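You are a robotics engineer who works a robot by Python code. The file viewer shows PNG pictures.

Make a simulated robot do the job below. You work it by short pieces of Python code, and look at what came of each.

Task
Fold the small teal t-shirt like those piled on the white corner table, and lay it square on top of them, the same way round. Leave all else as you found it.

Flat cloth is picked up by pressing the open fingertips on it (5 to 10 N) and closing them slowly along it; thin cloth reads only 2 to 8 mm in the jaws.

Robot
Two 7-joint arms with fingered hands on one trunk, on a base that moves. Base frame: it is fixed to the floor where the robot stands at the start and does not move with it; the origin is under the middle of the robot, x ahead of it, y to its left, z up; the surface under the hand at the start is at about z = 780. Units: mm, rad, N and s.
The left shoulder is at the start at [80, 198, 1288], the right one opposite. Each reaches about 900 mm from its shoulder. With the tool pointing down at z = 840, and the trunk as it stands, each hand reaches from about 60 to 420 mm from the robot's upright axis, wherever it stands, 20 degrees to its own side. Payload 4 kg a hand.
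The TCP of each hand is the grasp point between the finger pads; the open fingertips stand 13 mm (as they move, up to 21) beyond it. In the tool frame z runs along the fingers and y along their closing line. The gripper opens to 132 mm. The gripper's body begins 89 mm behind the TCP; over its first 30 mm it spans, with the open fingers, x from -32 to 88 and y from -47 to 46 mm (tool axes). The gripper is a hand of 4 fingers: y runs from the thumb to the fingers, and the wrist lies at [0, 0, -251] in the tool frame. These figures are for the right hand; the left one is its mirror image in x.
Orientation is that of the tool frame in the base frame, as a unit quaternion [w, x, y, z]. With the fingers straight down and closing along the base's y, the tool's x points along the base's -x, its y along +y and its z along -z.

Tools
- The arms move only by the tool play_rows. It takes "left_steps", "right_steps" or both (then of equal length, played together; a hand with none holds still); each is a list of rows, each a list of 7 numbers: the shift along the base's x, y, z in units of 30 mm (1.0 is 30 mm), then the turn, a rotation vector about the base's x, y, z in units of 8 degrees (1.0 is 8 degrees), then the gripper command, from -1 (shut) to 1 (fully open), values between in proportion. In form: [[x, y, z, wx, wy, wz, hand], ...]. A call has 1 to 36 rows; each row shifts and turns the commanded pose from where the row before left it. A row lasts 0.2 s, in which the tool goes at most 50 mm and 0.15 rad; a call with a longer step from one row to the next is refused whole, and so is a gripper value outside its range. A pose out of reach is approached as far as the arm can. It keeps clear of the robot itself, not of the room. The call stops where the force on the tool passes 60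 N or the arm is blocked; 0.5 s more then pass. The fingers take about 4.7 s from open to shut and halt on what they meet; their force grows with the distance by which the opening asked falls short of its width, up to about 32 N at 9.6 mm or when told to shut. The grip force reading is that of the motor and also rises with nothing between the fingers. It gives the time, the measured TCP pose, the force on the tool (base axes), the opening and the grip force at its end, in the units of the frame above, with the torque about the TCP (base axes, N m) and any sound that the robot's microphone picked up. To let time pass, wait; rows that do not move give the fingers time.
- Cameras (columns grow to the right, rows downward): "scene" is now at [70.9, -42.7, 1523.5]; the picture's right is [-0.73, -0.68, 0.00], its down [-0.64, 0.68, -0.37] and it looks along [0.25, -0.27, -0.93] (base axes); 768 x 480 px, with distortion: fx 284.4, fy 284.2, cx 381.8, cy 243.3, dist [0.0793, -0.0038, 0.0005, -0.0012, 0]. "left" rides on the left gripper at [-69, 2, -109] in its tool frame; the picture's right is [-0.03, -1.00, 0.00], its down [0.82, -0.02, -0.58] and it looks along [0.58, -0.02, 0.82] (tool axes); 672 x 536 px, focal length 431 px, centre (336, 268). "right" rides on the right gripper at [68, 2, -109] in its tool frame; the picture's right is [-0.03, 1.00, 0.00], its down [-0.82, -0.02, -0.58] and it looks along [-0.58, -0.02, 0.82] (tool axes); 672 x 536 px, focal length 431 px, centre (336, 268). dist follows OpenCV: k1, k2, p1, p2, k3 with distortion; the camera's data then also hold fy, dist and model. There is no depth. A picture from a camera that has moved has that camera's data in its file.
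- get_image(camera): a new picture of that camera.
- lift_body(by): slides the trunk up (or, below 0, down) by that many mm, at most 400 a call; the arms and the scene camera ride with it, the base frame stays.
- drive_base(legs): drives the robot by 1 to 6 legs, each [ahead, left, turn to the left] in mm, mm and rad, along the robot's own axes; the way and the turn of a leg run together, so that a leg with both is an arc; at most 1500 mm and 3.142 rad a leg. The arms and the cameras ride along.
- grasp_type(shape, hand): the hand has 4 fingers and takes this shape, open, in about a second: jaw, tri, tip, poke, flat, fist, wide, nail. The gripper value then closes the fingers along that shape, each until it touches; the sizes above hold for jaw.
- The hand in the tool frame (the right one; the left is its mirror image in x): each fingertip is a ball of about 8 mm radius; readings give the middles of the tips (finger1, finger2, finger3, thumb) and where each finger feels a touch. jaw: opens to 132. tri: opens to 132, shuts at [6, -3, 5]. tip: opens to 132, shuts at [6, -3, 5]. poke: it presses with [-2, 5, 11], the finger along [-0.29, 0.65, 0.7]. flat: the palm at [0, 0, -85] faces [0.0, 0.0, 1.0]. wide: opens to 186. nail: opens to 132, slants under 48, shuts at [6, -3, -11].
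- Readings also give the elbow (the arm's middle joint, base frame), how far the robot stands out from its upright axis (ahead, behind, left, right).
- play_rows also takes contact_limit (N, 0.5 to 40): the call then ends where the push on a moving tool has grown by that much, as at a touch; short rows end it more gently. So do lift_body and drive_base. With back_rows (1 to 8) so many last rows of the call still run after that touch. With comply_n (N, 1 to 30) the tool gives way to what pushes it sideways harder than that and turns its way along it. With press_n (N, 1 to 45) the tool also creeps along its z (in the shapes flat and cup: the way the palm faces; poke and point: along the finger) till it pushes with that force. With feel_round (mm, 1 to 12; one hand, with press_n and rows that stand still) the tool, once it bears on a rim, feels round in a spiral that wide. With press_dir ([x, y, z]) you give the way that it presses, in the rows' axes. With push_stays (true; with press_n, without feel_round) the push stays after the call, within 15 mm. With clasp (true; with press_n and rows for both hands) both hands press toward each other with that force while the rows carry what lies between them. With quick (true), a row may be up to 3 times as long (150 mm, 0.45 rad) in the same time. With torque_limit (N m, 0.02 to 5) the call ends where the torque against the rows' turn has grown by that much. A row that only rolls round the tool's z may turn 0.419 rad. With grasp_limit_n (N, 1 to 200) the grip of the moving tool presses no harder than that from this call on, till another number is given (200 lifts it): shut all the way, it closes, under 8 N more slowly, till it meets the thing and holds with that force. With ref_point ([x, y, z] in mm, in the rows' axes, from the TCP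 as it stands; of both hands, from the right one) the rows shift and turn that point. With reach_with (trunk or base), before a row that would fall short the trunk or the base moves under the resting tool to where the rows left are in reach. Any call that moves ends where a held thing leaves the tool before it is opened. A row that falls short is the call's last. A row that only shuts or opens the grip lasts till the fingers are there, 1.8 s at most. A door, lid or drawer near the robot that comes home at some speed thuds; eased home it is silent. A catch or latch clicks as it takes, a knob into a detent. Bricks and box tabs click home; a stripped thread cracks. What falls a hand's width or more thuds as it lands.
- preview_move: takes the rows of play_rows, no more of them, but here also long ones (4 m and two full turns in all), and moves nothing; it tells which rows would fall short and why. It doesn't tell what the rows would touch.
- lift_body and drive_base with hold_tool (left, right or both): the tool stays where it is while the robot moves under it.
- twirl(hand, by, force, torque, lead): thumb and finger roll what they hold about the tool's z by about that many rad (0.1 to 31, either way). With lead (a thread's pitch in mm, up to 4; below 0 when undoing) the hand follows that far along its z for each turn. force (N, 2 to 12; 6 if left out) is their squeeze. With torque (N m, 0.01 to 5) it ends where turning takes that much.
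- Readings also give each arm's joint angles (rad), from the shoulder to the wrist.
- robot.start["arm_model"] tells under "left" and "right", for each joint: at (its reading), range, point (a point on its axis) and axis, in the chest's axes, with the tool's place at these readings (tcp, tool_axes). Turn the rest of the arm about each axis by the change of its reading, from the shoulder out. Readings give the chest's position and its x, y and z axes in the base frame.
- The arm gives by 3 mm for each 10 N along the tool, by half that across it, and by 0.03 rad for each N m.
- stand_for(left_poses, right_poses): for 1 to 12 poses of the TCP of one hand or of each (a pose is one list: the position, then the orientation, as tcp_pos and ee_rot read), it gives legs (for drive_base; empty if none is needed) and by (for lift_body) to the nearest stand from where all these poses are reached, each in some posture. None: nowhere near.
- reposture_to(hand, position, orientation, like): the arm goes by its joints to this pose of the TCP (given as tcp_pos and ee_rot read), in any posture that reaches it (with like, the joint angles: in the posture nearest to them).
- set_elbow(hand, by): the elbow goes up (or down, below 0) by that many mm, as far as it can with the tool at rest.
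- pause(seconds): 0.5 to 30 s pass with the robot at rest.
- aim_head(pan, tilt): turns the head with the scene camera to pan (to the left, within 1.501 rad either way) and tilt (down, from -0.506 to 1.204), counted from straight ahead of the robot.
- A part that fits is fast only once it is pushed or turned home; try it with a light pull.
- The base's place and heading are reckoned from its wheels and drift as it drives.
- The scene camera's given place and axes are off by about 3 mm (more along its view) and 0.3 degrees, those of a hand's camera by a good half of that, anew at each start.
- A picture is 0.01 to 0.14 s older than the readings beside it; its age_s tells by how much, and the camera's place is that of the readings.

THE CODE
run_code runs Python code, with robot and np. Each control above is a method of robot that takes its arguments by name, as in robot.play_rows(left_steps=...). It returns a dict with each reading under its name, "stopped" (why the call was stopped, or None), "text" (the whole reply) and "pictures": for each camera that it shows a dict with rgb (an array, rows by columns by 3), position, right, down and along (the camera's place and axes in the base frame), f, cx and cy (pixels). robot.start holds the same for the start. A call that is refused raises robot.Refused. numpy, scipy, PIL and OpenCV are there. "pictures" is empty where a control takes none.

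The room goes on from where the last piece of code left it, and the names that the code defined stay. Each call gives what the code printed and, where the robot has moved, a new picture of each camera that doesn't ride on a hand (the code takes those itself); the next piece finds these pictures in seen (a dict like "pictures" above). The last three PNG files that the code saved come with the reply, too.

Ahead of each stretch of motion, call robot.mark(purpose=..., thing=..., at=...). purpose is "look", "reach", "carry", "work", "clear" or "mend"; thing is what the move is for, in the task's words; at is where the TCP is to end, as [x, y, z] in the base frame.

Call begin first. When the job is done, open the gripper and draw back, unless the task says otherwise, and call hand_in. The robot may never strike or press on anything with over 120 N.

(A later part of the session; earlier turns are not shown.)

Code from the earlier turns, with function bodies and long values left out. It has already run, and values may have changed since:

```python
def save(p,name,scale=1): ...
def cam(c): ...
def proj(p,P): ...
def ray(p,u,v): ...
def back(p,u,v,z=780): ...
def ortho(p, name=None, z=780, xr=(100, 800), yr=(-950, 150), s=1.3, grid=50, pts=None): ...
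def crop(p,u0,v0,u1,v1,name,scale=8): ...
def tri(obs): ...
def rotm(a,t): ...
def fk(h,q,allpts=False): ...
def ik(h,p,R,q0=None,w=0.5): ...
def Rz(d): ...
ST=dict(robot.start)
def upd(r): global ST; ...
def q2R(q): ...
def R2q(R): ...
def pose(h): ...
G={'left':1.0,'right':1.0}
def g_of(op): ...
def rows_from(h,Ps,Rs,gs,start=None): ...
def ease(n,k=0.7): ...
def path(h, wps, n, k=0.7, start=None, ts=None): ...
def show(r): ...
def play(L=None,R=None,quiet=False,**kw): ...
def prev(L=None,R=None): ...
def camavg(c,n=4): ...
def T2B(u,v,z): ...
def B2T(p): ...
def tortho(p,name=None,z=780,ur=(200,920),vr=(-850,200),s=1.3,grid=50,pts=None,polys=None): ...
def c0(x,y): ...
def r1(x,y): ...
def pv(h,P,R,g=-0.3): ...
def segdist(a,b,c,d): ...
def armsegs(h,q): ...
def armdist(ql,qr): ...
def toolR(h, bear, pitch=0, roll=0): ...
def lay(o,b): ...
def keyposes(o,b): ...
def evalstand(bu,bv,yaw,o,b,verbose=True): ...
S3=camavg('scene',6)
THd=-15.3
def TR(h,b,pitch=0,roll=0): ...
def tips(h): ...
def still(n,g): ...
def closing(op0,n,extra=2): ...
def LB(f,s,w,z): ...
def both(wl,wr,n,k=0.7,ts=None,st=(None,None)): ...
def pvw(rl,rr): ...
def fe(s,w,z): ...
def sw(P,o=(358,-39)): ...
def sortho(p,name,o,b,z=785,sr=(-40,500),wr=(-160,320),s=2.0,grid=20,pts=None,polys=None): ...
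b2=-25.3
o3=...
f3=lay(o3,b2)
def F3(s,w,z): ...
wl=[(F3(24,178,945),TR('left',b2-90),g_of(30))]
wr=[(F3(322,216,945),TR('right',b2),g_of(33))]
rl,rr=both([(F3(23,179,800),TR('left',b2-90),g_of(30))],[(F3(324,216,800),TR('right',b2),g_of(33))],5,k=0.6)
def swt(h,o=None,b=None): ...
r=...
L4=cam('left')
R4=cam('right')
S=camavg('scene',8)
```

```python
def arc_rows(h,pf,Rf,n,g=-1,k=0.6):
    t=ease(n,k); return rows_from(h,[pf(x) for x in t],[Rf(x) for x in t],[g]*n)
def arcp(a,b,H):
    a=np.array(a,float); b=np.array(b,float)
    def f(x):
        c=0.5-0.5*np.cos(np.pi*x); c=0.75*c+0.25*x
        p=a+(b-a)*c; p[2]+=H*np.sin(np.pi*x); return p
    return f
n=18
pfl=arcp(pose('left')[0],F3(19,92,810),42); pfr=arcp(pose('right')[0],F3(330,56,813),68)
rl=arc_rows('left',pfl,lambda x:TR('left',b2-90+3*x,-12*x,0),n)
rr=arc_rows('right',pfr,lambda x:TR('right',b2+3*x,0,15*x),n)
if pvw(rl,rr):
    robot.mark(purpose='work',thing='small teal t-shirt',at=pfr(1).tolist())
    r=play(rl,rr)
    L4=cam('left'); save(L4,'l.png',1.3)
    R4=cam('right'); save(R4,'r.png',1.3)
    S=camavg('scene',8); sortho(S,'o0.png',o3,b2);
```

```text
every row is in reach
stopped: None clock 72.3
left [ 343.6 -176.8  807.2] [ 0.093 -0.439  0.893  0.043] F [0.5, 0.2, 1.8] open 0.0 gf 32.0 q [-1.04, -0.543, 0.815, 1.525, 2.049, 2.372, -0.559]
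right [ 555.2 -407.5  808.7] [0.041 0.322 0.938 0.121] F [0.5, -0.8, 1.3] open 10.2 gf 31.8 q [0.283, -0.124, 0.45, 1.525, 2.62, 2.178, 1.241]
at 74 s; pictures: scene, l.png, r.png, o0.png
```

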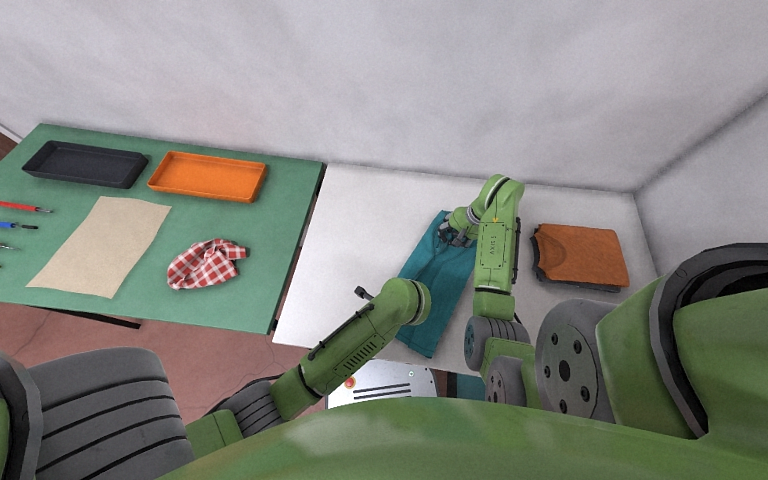

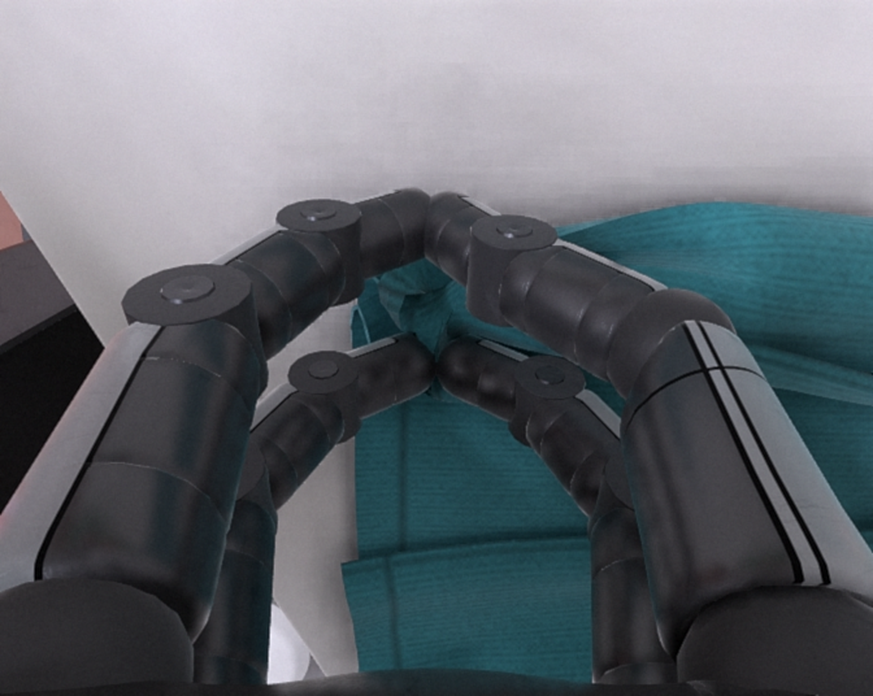

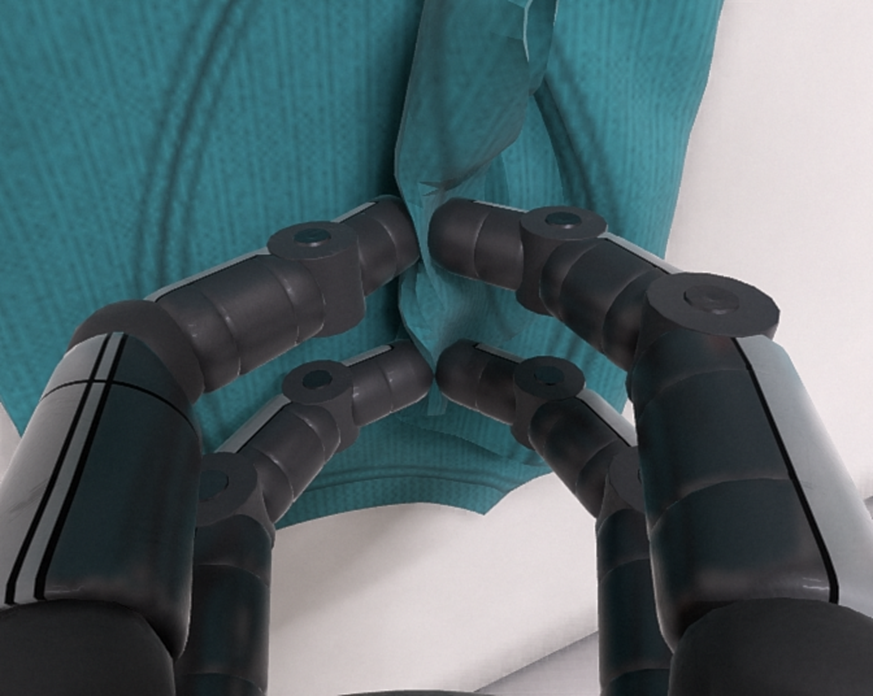

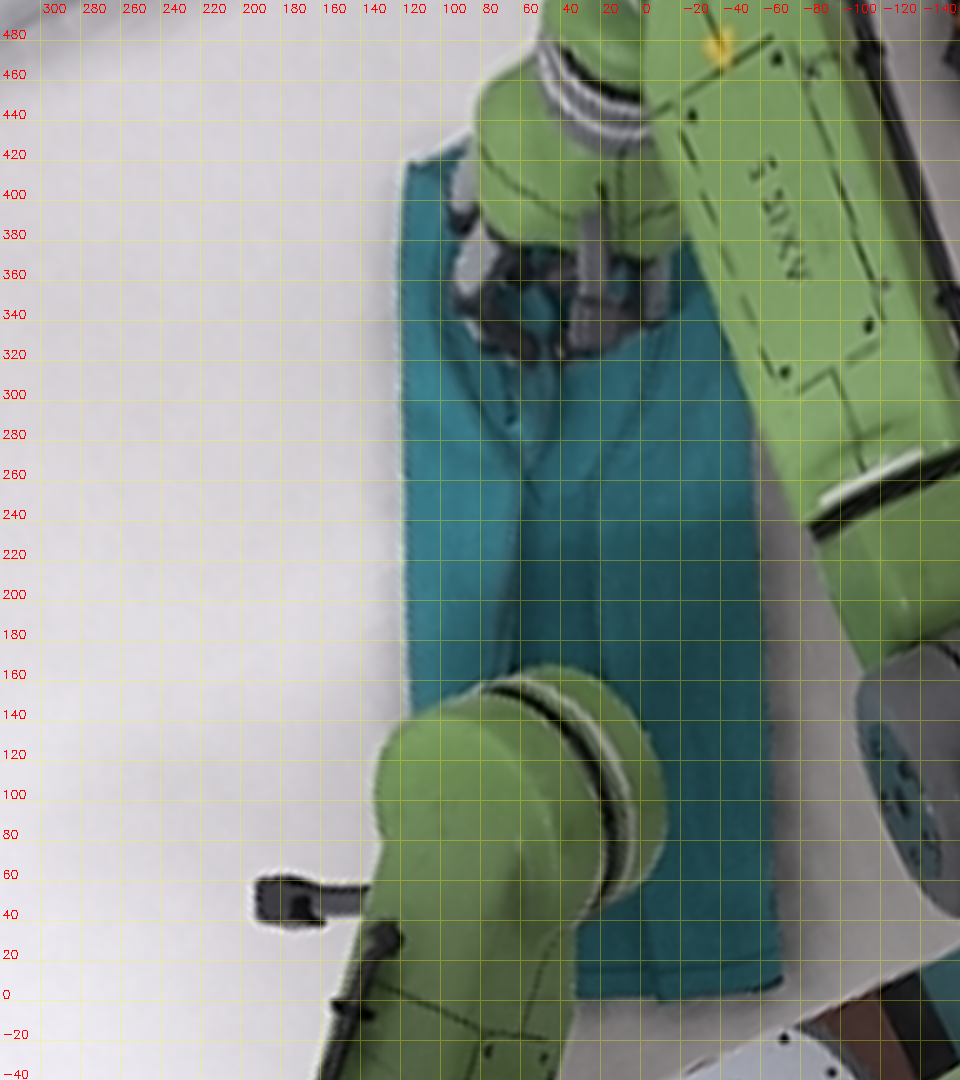

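```python
sortho(L4,'o1.png',o3,b2,z=790,sr=(-60,160),wr=(-80,180),s=4);
robot.mark(purpose='clear',thing='small teal t-shirt',at=F3(330,35,815).tolist())
wl=[(F3(19,91,808),TR('left',b2-87,-12,0),g_of(12)),(F3(19,89,809),TR('left',b2-87,-12,0),g_of(40))]
wr=[(F3(330,54,811),TR('right',b2+3,0,15),g_of(12)),(F3(330,36,818),TR('right',b2+3,0,12),g_of(42))]
rl,rr=both(wl,wr,10,k=0.1,ts=[0,0.3,1])
if pvw(rl,rr):
    r=play(rl,rr)
    L4=cam('left'); save(L4,'l.png',1.3)
    R4=cam('right'); save(R4,'r.png',1.3)
```

```text
every row is in reach
stopped: None clock 76.1
left [ 341.3 -179.8  809.2] [ 0.095 -0.442  0.891  0.047] F [0.2, -0.2, 0.4] open 39.4 gf 0.1 q [-1.054, -0.536, 0.827, 1.508, 2.026, 2.4, -0.557]
right [ 544.2 -422.1  817.8] [0.034 0.318 0.942 0.101] F [-0.3, 1.2, -0.9] open 40.1 gf 0.0 q [0.302, -0.147, 0.497, 1.532, 2.531, 2.264, 1.157]
at 76 s; pictures: scene, o1.png, l.png, r.png
```

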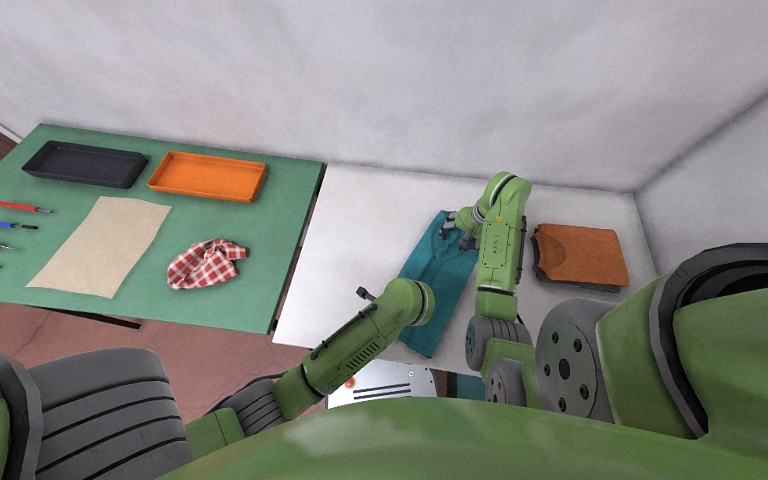

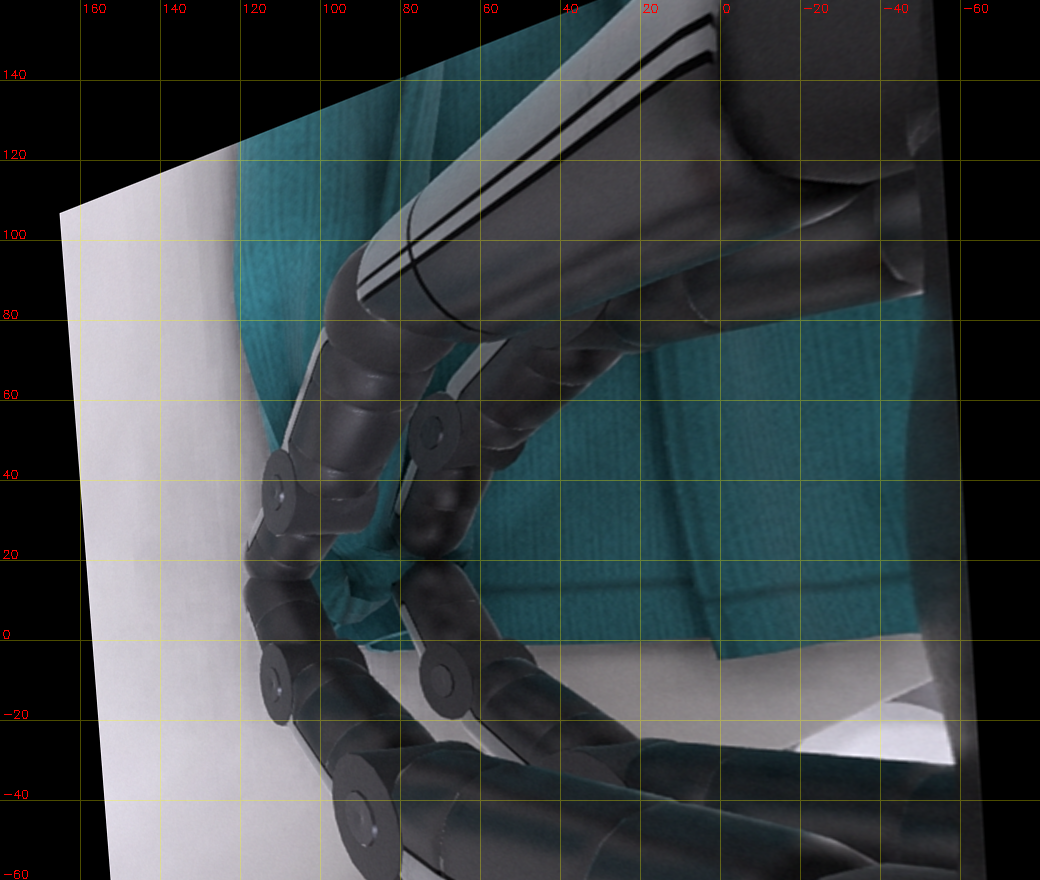

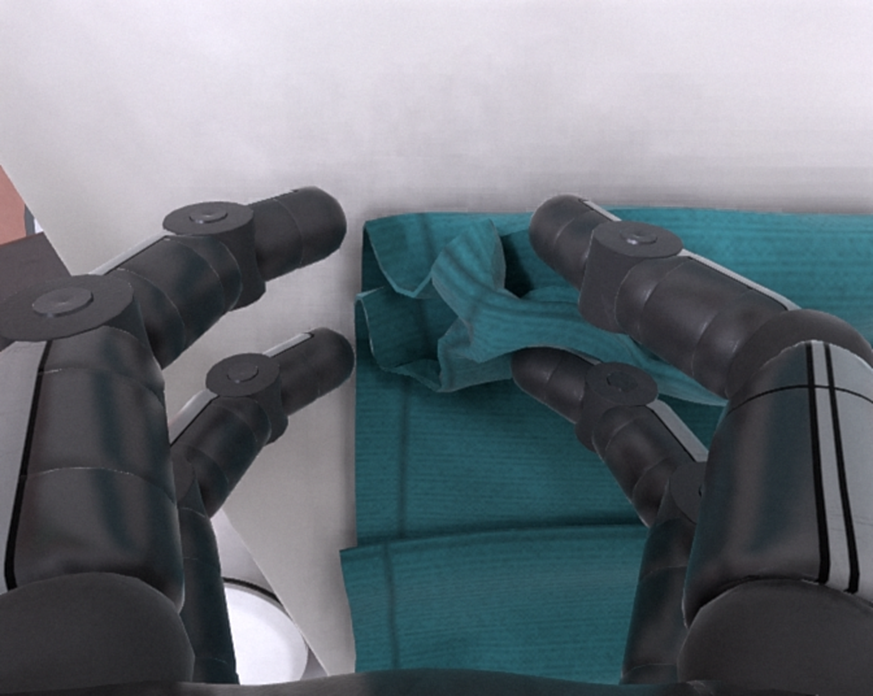

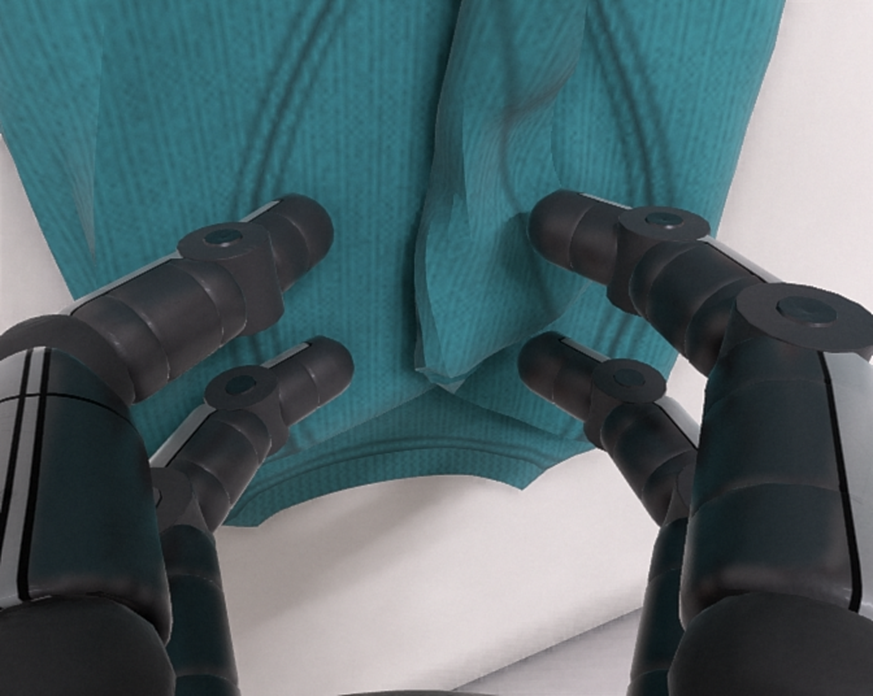

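```python
robot.mark(purpose='work',thing='small teal t-shirt',at=F3(-18,50,812).tolist())
wl=[(F3(-2,66,809),TR('left',b2-87,-6,0),g_of(40)),(F3(-20,46,811),TR('left',b2-87,0,0),g_of(40))]
wr=[(F3(330,25,850),TR('right',b2+3,0,6),g_of(42)),(F3(290,-90,895),TR('right',b2+3,0,0),g_of(42))]
rl,rr=both(wl,wr,10,k=0.4,ts=[0,0.5,1])
if pvw(rl,rr):
    r=play(rl,rr)
    L4=cam('left'); save(L4,'l.png',1.3)
    R4=cam('right'); save(R4,'r.png',1.3)
    S=camavg('scene',8); sortho(S,'o0.png',o3,b2,z=788);
```

```text
every row is in reach
stopped: None clock 78.7
left [ 284.4 -187.1  810.9] [ 0.    -0.441  0.898  0.001] F [-0.3, 1.1, -0.7] open 39.4 gf 0.0 q [-1.072, -0.63, 0.747, 1.717, 2.285, 2.323, -0.442]
right [ 429.7 -492.   896.2] [0.001 0.323 0.946 0.001] F [-0.1, -0.2, 0.4] open 40.5 gf 0.1 q [0.471, -0.597, 1.065, 1.567, 1.946, 2.754, 0.559]
at 79 s; pictures: scene, l.png, r.png, o0.png
```

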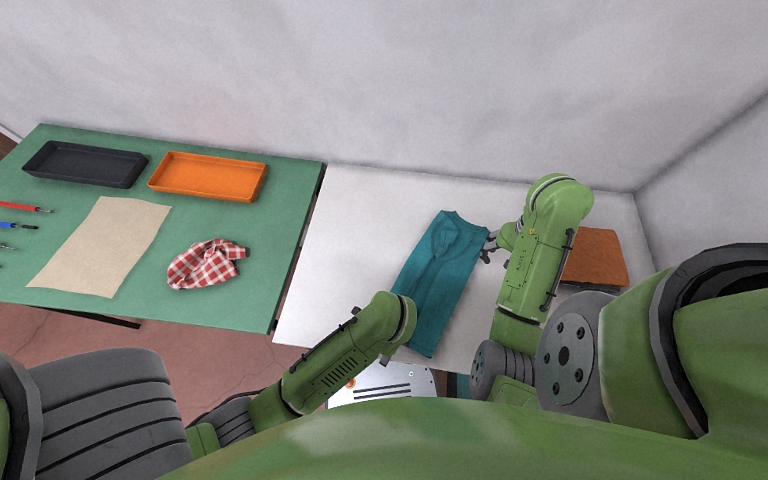

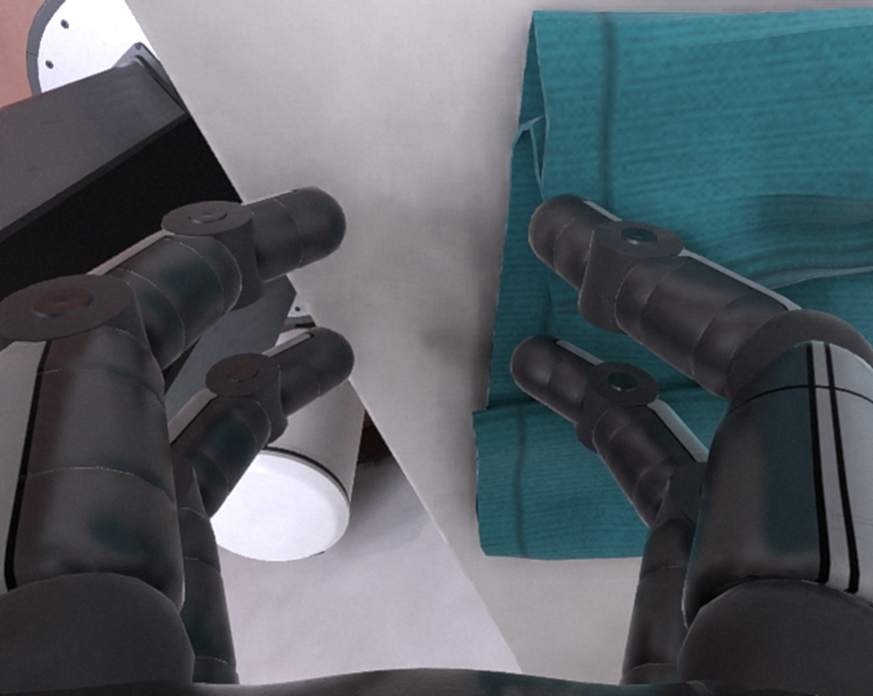

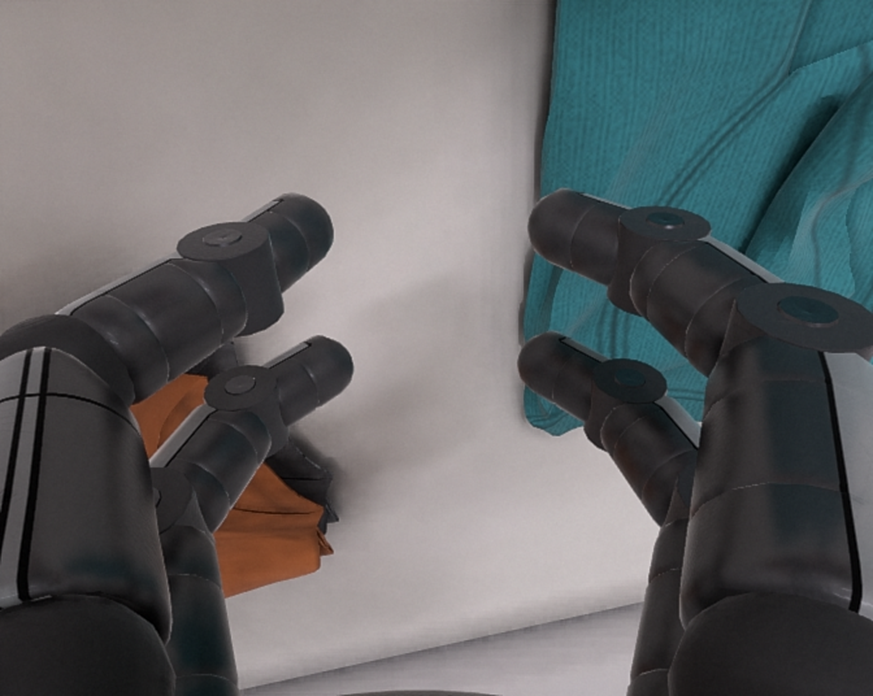

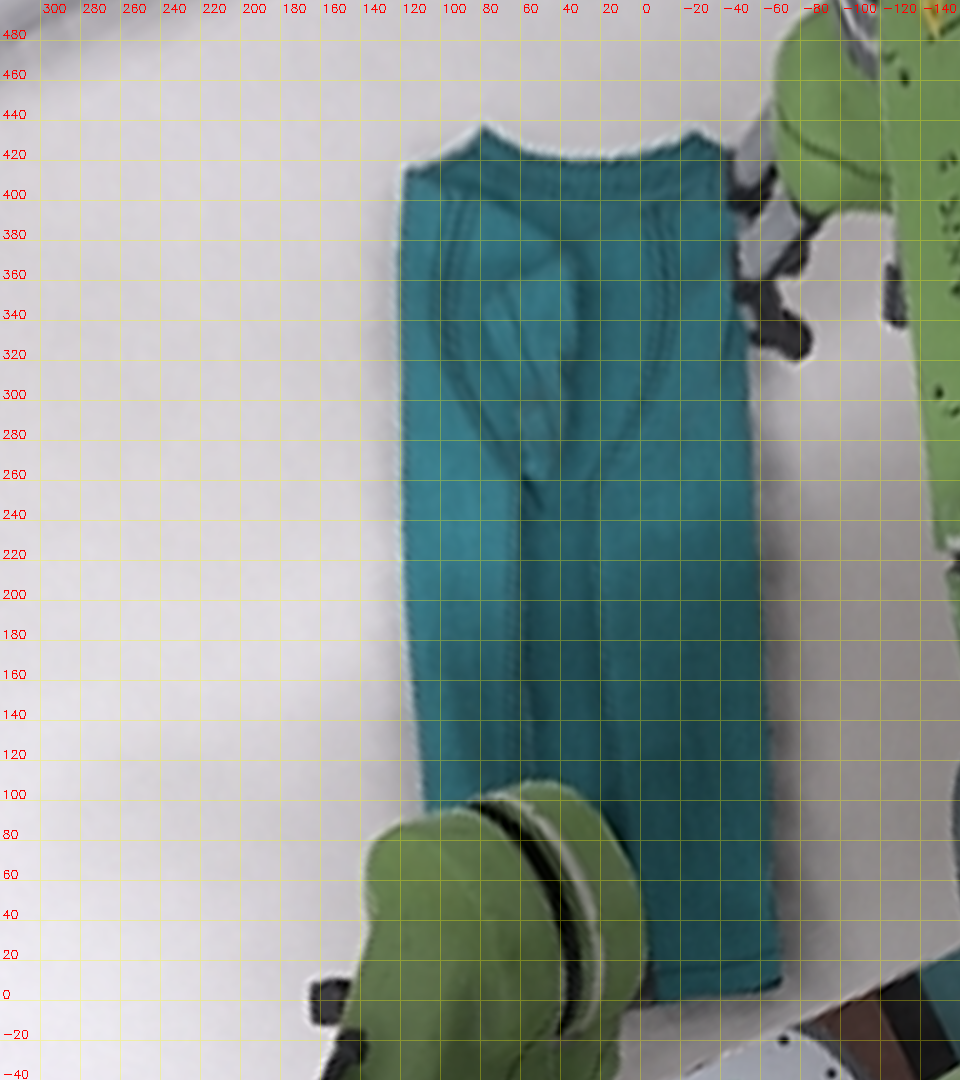

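```python
sortho(L4,'o1.png',o3,b2,z=790,sr=(-60,160),wr=(-100,160),s=4);
o4=(331,-134); b4=-22.7; f4=lay(o4,b4)
def F4(s,w,z): return T2B(*f4(s,w,z))
def HR(h,b,fw=0,vt=0):
    # closing along the strip; camera outward; fw>0: fingers point forward along the strip; vt>0: wrists apart
    Rb=TR(h,b-90 if h=='left' else b+90)
    e=np.radians(b+THd); Sx=np.array([np.cos(e),np.sin(e),0]); Wx=np.array([-np.sin(e),np.cos(e),0])
    return rotm(Wx,-np.radians(fw))@rotm(Sx,np.radians(-vt if h=='left' else vt))@Rb
def emu(wps,dyaw,dxy=(0,0),dz=0):
    c=np.r_[ST['robot x, y, heading'][:2],0]; M=Rz(-dyaw)
    return [(c+M@(w[0]-c-np.r_[dxy,dz]),M@w[1],w[2]) for w in wps]
def pvseq(wl,wr):
    rl=rows_from('left',*zip(*wl)) if wl else None; rr=rows_from('right',*zip(*wr)) if wr else None
    a={}
    if rl: a['left_steps']=rl
    if rr: a['right_steps']=rr
    t=robot.preview_move(**a)['text']; print('\n'.join(l[:330] for l in t.split('\n') if 'fingertips' not in l))
def half(vt,fwmid,fwend,H=185):
    wl=[(F4(20,70,860),HR('left',b4,0,vt),-.4),(F4(20,58,797),HR('left',b4,0,vt),-.4)]
    wr=[(F4(20,-90,860),HR('right',b4,0,vt),-.4),(F4(20,-58,797),HR('right',b4,0,vt),-.4)]
    for x in np.linspace(0,1,9)[1:]:
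        c=0.5-0.5*np.cos(np.pi*x); z=797+25*c+H*np.sin(np.pi*x); fw=np.interp(x,[0,.5,1],[0,fwmid,fwend])
        wl.append((F4(20+375*c,58,z),HR('left',b4,fw,vt),-1)); wr.append((F4(20+375*c,-58,z),HR('right',b4,fw,vt),-1))
    return wl,wr
for dy in (0,-20,-30):
    for vt,fm,fe_ in [(0,0,0),(6,15,0),(10,20,10)]:
        wl,wr=half(vt,fm,fe_); print('turn',dy,vt,fm,fe_); pvseq(emu(wl,dy),emu(wr,dy))
```

```text
turn 0 0 0 0
left hand would fall short: row 9, 10 (row 9: the arm is stretched; short by 21.0 mm and 0.0 rad; no clear posture reaches the last pose from here; it does with the base 100.0 mm ahead and 0.0 to the left and the trunk moved by -150.0; it does with the tool turned by [-0.332, -0.419, 0.0] rad about the base axes; with reach_with
right hand would fall short: row 1, 2, 3, 4, 5, 6, 7, 8 (row 1: the arm would meet the robot's body; short by 203.0 mm and 1.169 rad; another posture of the arm reaches the last pose; with reach_with the robot looks for a place from which the rows are in reach)
turn 0 6 15 0
left hand would fall short: row 10 (row 10: the arm is stretched; short by 68.0 mm and 0.07 rad; no clear posture reaches the last pose from here; it does with the base 100.0 mm ahead and 0.0 to the left and the trunk moved by -150.0; it does with the tool turned by [-0.314, -0.401, 0.052] rad about the base axes; with reach_wit
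right hand would fall short: row 1, 2, 3, 4, 5, 6, 7, 8 (row 1: the arm would meet the robot's body; short by 196.0 mm and 1.134 rad; another posture of the arm reaches the last pose; with reach_with the robot looks for a place from which the rows are in reach)
turn 0 10 20 10
left hand would fall short: row 10 (row 10: joint 5 at its end (1 is at the shoulder); short by 28.0 mm and 0.017 rad; the last pose is in reach with the trunk moved by -50.0 mm; with reach_with the robot looks for a place from which the rows are in reach)
right hand would fall short: row 1, 2, 3, 4, 5, 6 (row 1: the arm would meet the robot's body; short by 155.0 mm and 0.908 rad; another posture of the arm reaches the last pose; with reach_with the robot looks for a place from which the rows are in reach)
turn -20 0 0 0
right hand would fall short: row 1, 2, 6 (row 1: the arm would meet the robot's body; short by 229.0 mm and 1.466 rad; another posture of the arm reaches the last pose; with reach_with the robot looks for a place from which the rows are in reach)
turn -20 6 15 0
every row is in reach
turn -20 10 20 10
right hand would fall short: row 1, 2, 3, 4, 5 (row 1: the arm would meet the robot's body; short by 152.0 mm and 0.977 rad; another posture of the arm reaches the last pose; with reach_with the robot looks for a place from which the rows are in reach)
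turn -30 0 0 0
left hand would fall short: row 6 (row 6: joint 3, 6 at its end (1 is at the shoulder); short by 62.0 mm and 0.0 rad; another posture of the arm reaches the last pose; with reach_with the robot looks for a place from which the rows are in reach)
right hand would fall short: row 1, 2, 3, 4, 5, 6, 7, 8 (row 1: the arm would meet the robot's body; short by 248.0 mm and 1.606 rad; another posture of the arm reaches the last pose; with reach_with the robot looks for a place from which the rows are in reach)
turn -30 6 15 0
right hand would fall short: row 1 (row 1: the arm would meet the robot's body; short by 248.0 mm and 1.606 rad; another posture of the arm reaches the last pose; with reach_with the robot looks for a place from which the rows are in reach)
turn -30 10 20 10
every row is in reach
at 79 s; pictures: scene, o1.png
```

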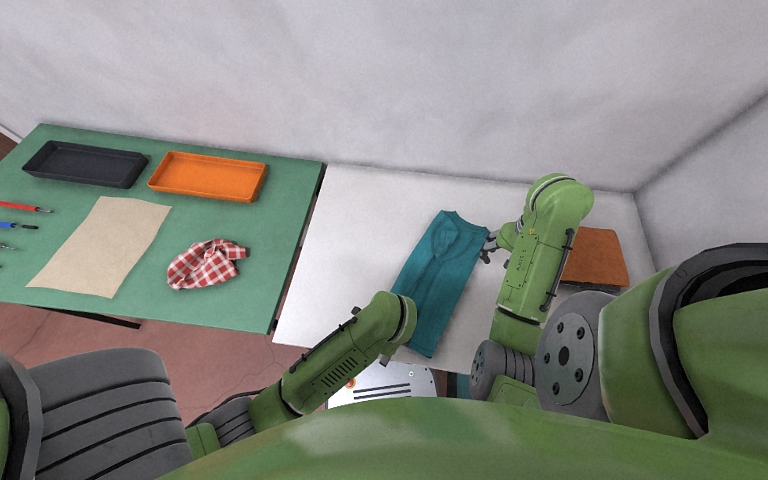

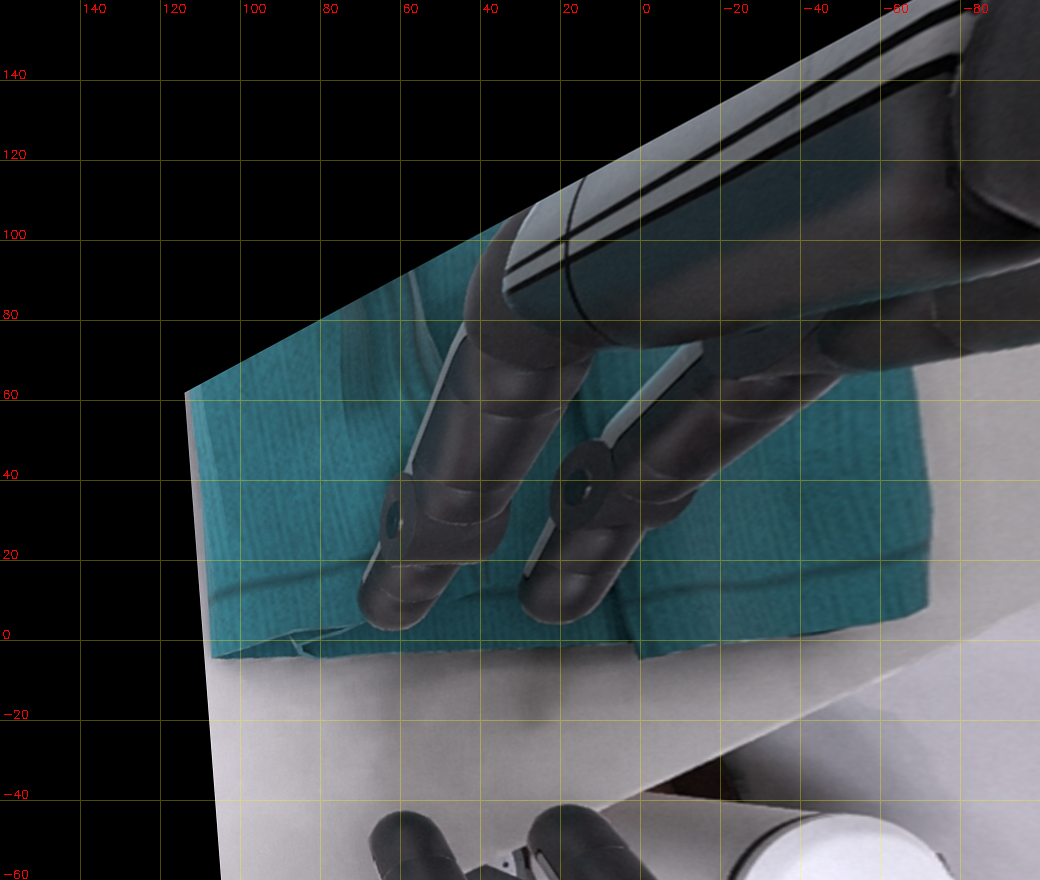

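```python
print('dustpan lip',np.round(B2T(back(S3,447.5,378,0))),np.round(B2T(back(S3,447.5,397,0))),'base',np.round(B2T(np.r_[ST['robot x, y, heading'][:2],0])))
dyaw=-25; dxy=T2B(-18,6,0)[:2]
def chain(h,wps,ns):
    st=None; rows=[]; g0=G[h]
    for w,n in zip(wps,ns):
        rows+=path(h,[w],n,0,st); st=w[:2]
    return rows
for vt,fm,fe_ in [(0,12,0),(4,15,0),(4,15,-10),(6,20,-15)]:
    wl,wr=half(vt,fm,fe_); wl[0]=(F4(15,66,860),wl[0][1],-.4); wr[0]=(F4(15,-70,860),wr[0][1],-.4)
    el,er=emu(wl,dyaw,dxy),emu(wr,dyaw,dxy)
    ns=[12,2]+[2]*8
    print(vt,fm,fe_); pvw(chain('left',el,ns),chain('right',er,ns))
```

```text
dustpan lip [ 312. -417.    0.] [ 234. -419.    0.] base [ 118. -127.    0.]
0 12 0
right hand would fall short: row 4, 5, 6, 7, 8, 9, 10, 11, 12, 13 (row 4: the arm would meet the robot's body; short by 4.0 mm and 0.017 rad; another posture of the arm reaches the last pose; with reach_with the robot looks for a place from which the rows are in reach)
4 15 0
every row is in reach
4 15 -10
left hand would fall short: row 30 (row 30: the arm is stretched; short by 28.0 mm and 0.035 rad; the last pose is in reach with the trunk moved by -100.0 mm; with reach_with the robot looks for a place from which the rows are in reach)
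6 20 -15
left hand would fall short: row 29, 30 (row 29: the arm is stretched; short by 8.0 mm and 0.017 rad; the last pose is in reach with the trunk moved by -200.0 mm; with reach_with the robot looks for a place from which the rows are in reach)
at 79 s; pictures: scene
```

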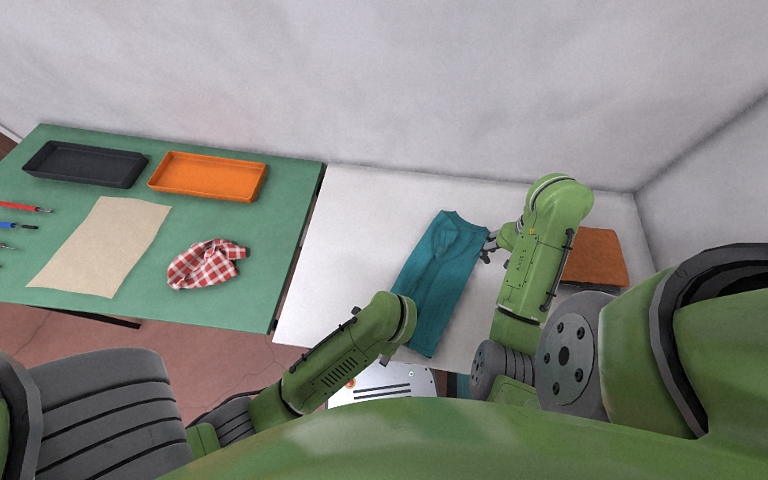

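```python
wl,wr=half(4,15,0); wl[0]=(F4(12,66,858),wl[0][1],g_of(36)); wr[0]=(F4(12,-70,858),wr[0][1],g_of(36))
el,er=emu(wl,dyaw,dxy),emu(wr,dyaw,dxy)
pL,RL=pose('left')
rl=path('left',[(pL+np.array([0,4,28]),RL,g_of(40)),el[0]],16,0.6,ts=[0,0.25,1])
rr=path('right',[er[0]],16,0.6)
ok=pvw(rl+rows_from('left',*zip(*el[1:]),start=el[0][:2]),rr+rows_from('right',*zip(*er[1:]),start=er[0][:2]))
if ok:
    robot.mark(purpose='reach',thing='small teal t-shirt',at=wr[0][0].tolist())
    r=play(rl,rr)
    r=upd(robot.drive_base(legs=[[-18,7,float(np.radians(dyaw))]])); show(r); print(r['robot x, y, heading'])
    L7=camavg('left'); R7=camavg('right'); S7=camavg('scene',8)
    sortho(S7,'o0.png',o4,b4,z=788,wr=(-300,200))
    sortho(L7,'o1.png',o4,b4,z=788,sr=(-80,140),wr=(-130,150),s=3.5)
    sortho(R7,'o2.png',o4,b4,z=788,sr=(-80,140),wr=(-150,130),s=3.5);
```

```text
every row is in reach
Traceback (most recent call last):
  File "code40", line 10, in <module>
    r=play(rl,rr)
  File "code5", line 41, in play
    r=upd(robot.play_rows(**a,**kw))
          ~~~~~~~~~~~~~~~^^^^^^^^^^
Refused: row 6 steps farther than a row can; nothing moved
at 79 s; pictures: scene
```

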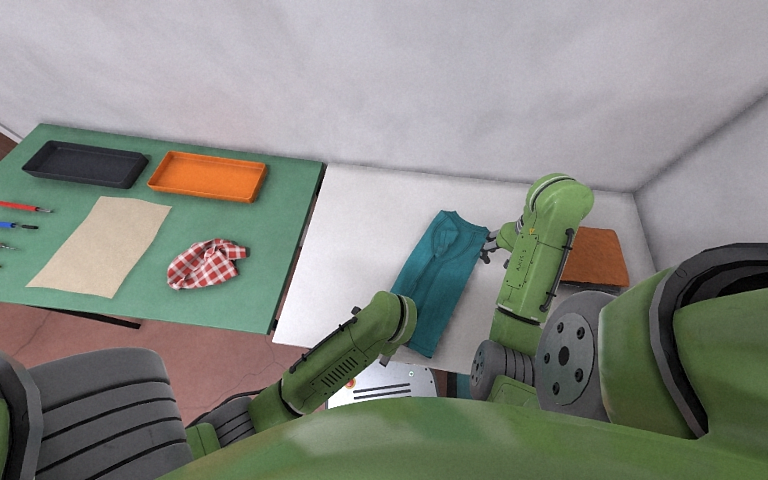

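```python
def chk(rows):
    a=np.array(rows); return np.round(np.linalg.norm(a[:,:3],axis=1).max()*30,1),np.round(np.radians(np.linalg.norm(a[:,3:6],axis=1).max()*8),3)
rl=path('left',[(pL+np.array([0,4,28]),RL,g_of(40)),el[0]],19,0.5,ts=[0,0.22,1])
rr=path('right',[er[0]],19,0.5); print(chk(rl),chk(rr))
ok=pvw(rl+rows_from('left',*zip(*el[1:]),start=el[0][:2]),rr+rows_from('right',*zip(*er[1:]),start=er[0][:2]))
if ok:
    robot.mark(purpose='reach',thing='small teal t-shirt',at=wr[0][0].tolist())
    r=play(rl,rr)
    r=upd(robot.drive_base(legs=[[-18,7,float(np.radians(dyaw))]])); show(r); print(r['robot x, y, heading'])
    L7=camavg('left'); R7=camavg('right'); S7=camavg('scene',8)
    sortho(S7,'o0.png',o4,b4,z=788,wr=(-300,200))
    sortho(L7,'o1.png',o4,b4,z=788,sr=(-80,140),wr=(-130,150),s=3.5)
    sortho(R7,'o2.png',o4,b4,z=788,sr=(-80,140),wr=(-150,130),s=3.5);
```

```text
(np.float64(12.7), np.float64(0.038)) (np.float64(21.7), np.float64(0.135))
every row is in reach
stopped: stopped in row 7 (right hand): the arm was blocked (arm near the robot's body); the commanded pose is now the measured one clock 81.1
left [ 284.1 -183.1  838.9] [ 0.    -0.442  0.897  0.001] F [-0.7, -1.0, -0.8] open 39.4 gf 0.1 q [-1.065, -0.698, 0.873, 1.73, 2.192, 2.454, -0.538]
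right [ 403.  -427.5  887.6] [0.007 0.107 0.994 0.005] F [-1.0, 0.5, -0.5] open 39.1 gf 0.1 q [0.305, -0.723, 0.962, 1.806, 1.948, 2.766, 0.279]
stopped: None clock 82.9
left [ 237.7 -255.9  838.9] [ 0.001 -0.237  0.972  0.001] F [-0.4, 0.9, 0.0] open 39.4 gf 0.1 q [-1.065, -0.698, 0.873, 1.73, 2.192, 2.454, -0.538]
right [ 241.7 -527.4  887.4] [0.008 0.321 0.947 0.004] F [0.6, 0.8, 1.5] open 38.8 gf 0.1 q [0.304, -0.721, 0.958, 1.808, 1.95, 2.765, 0.281]
[63.3, -144.5, -0.443]
at 83 s; pictures: scene, o0.png, o1.png, o2.png
```

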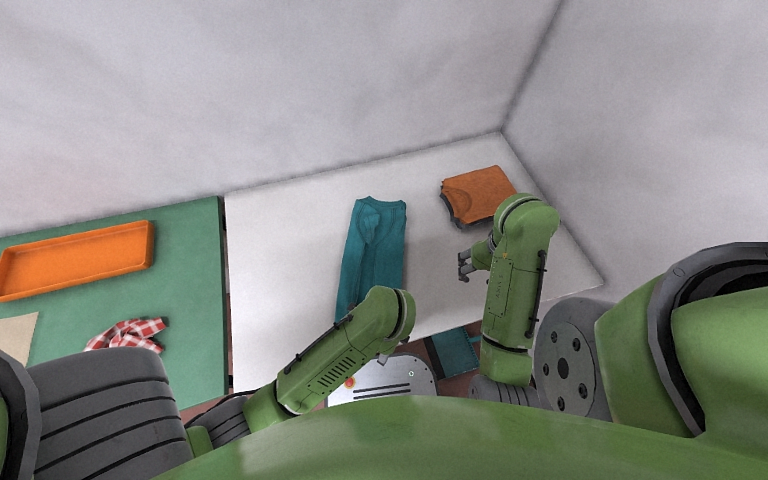

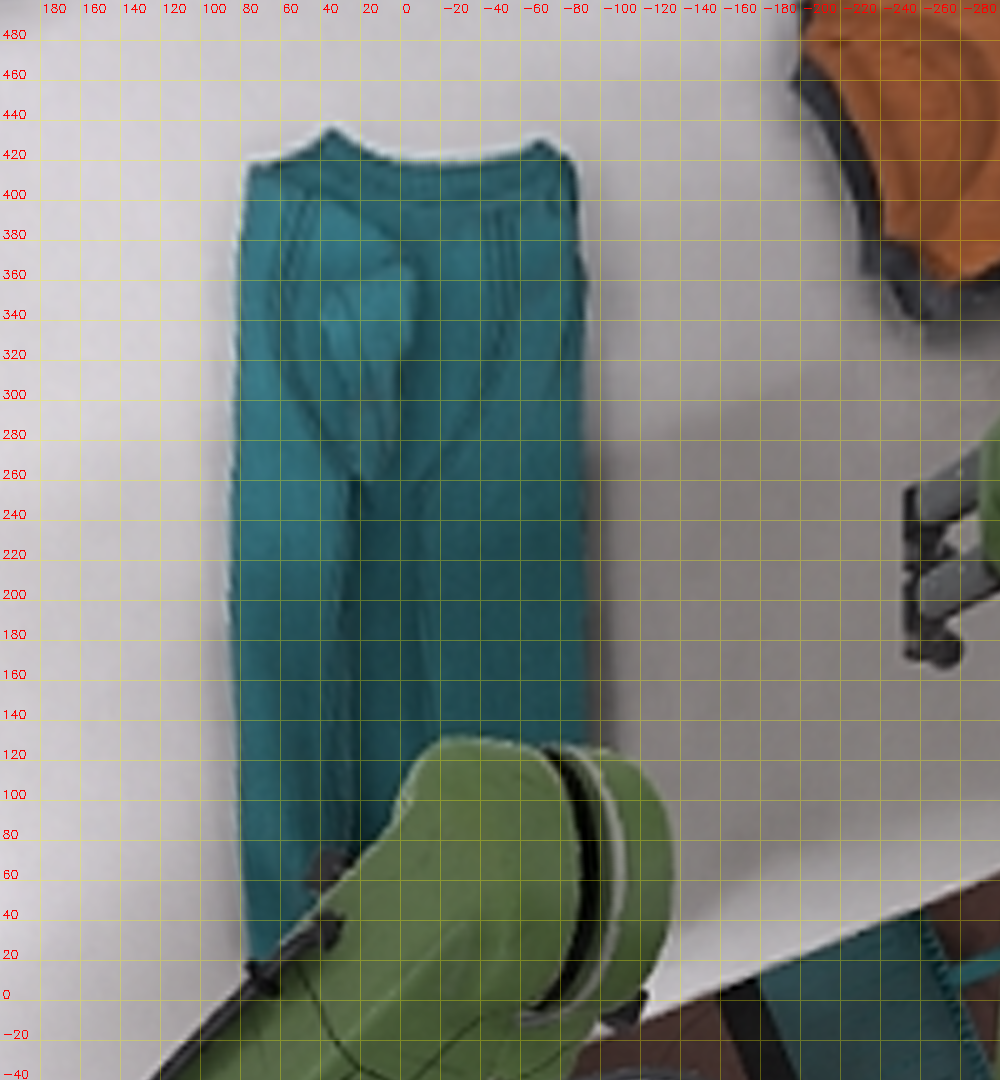

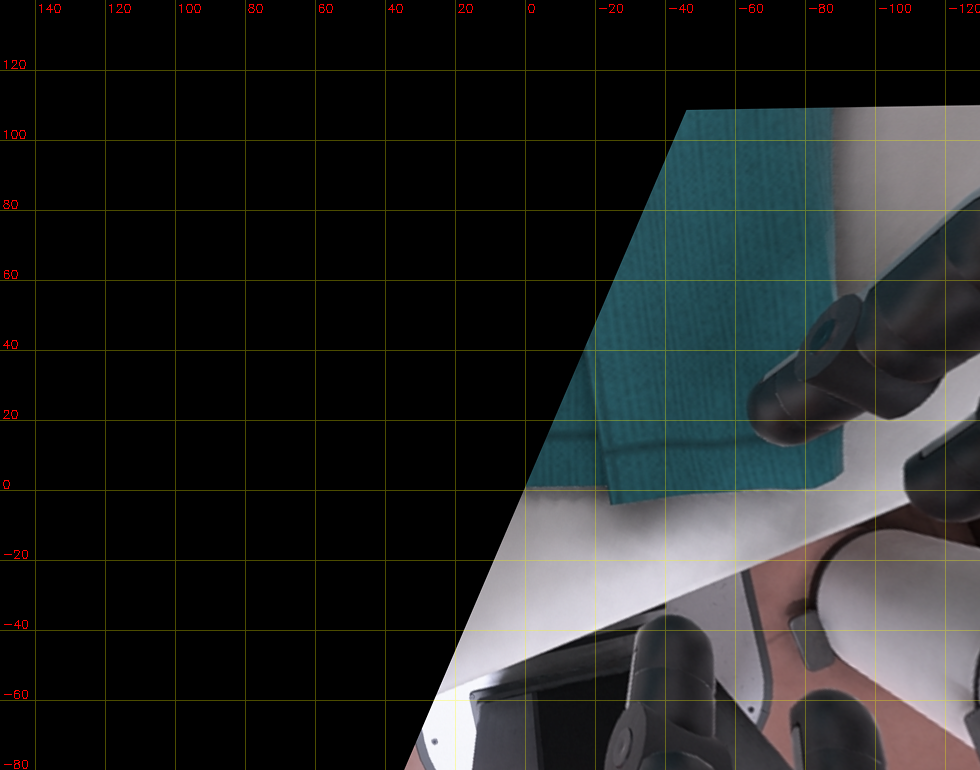

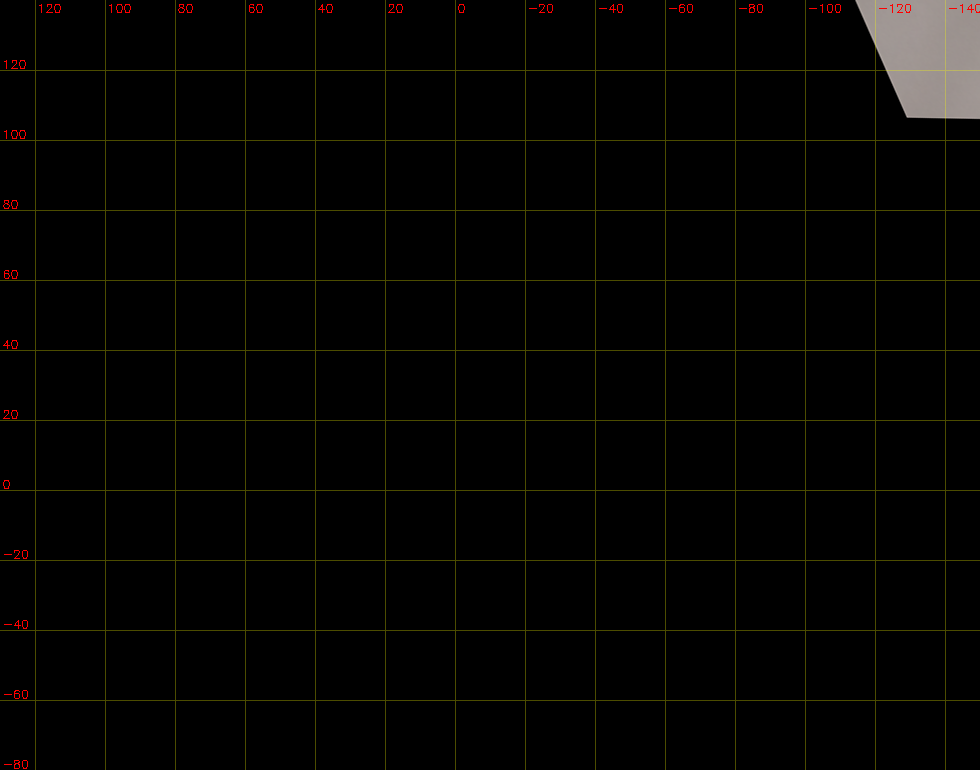

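```python
o4=(331-2*0.386,-134-2*0.9225); f4=lay(o4,b4)
rl=path('left',[(F4(12,64,845),HR('left',b4,0,4),g_of(36))],16,0.6)
rr=path('right',[(F4(150,-250,858),TR('right',b4+22),g_of(38)),(F4(90,-140,848),TR('right',b4+60),g_of(37)),(F4(14,-68,845),HR('right',b4,0,4),g_of(36))],16,0.5); print(chk(rl),chk(rr))
if pvw(rl,rr):
    robot.mark(purpose='reach',thing='small teal t-shirt',at=F4(14,-68,845).tolist())
    r=play(rl,rr)
    L7=camavg('left'); R7=camavg('right')
    sortho(L7,'o1.png',o4,b4,z=788,sr=(-80,140),wr=(-130,150),s=3.5)
    sortho(R7,'o2.png',o4,b4,z=788,sr=(-80,140),wr=(-150,130),s=3.5);
```

```text
(np.float64(10.4), np.float64(0.036)) (np.float64(28.0), np.float64(0.125))
every row is in reach
stopped: stopped in row 6 (right hand): the arm was blocked (arm near the robot's body); the commanded pose is now the measured one clock 84.5
left [ 257.  -239.9  840.4] [-0.008 -0.281  0.96  -0.003] F [0.5, -0.3, 1.1] open 35.4 gf 0.1 q [-0.962, -0.747, 0.853, 1.798, 2.225, 2.433, -0.527]
right [ 246.5 -510.3  859.2] [0.    0.155 0.988 0.002] F [-0.3, 1.5, -0.9] open 37.7 gf 0.0 q [0.227, -0.698, 0.846, 1.831, 2.07, 2.615, 0.141]
at 84 s; pictures: scene, o1.png, o2.png
```

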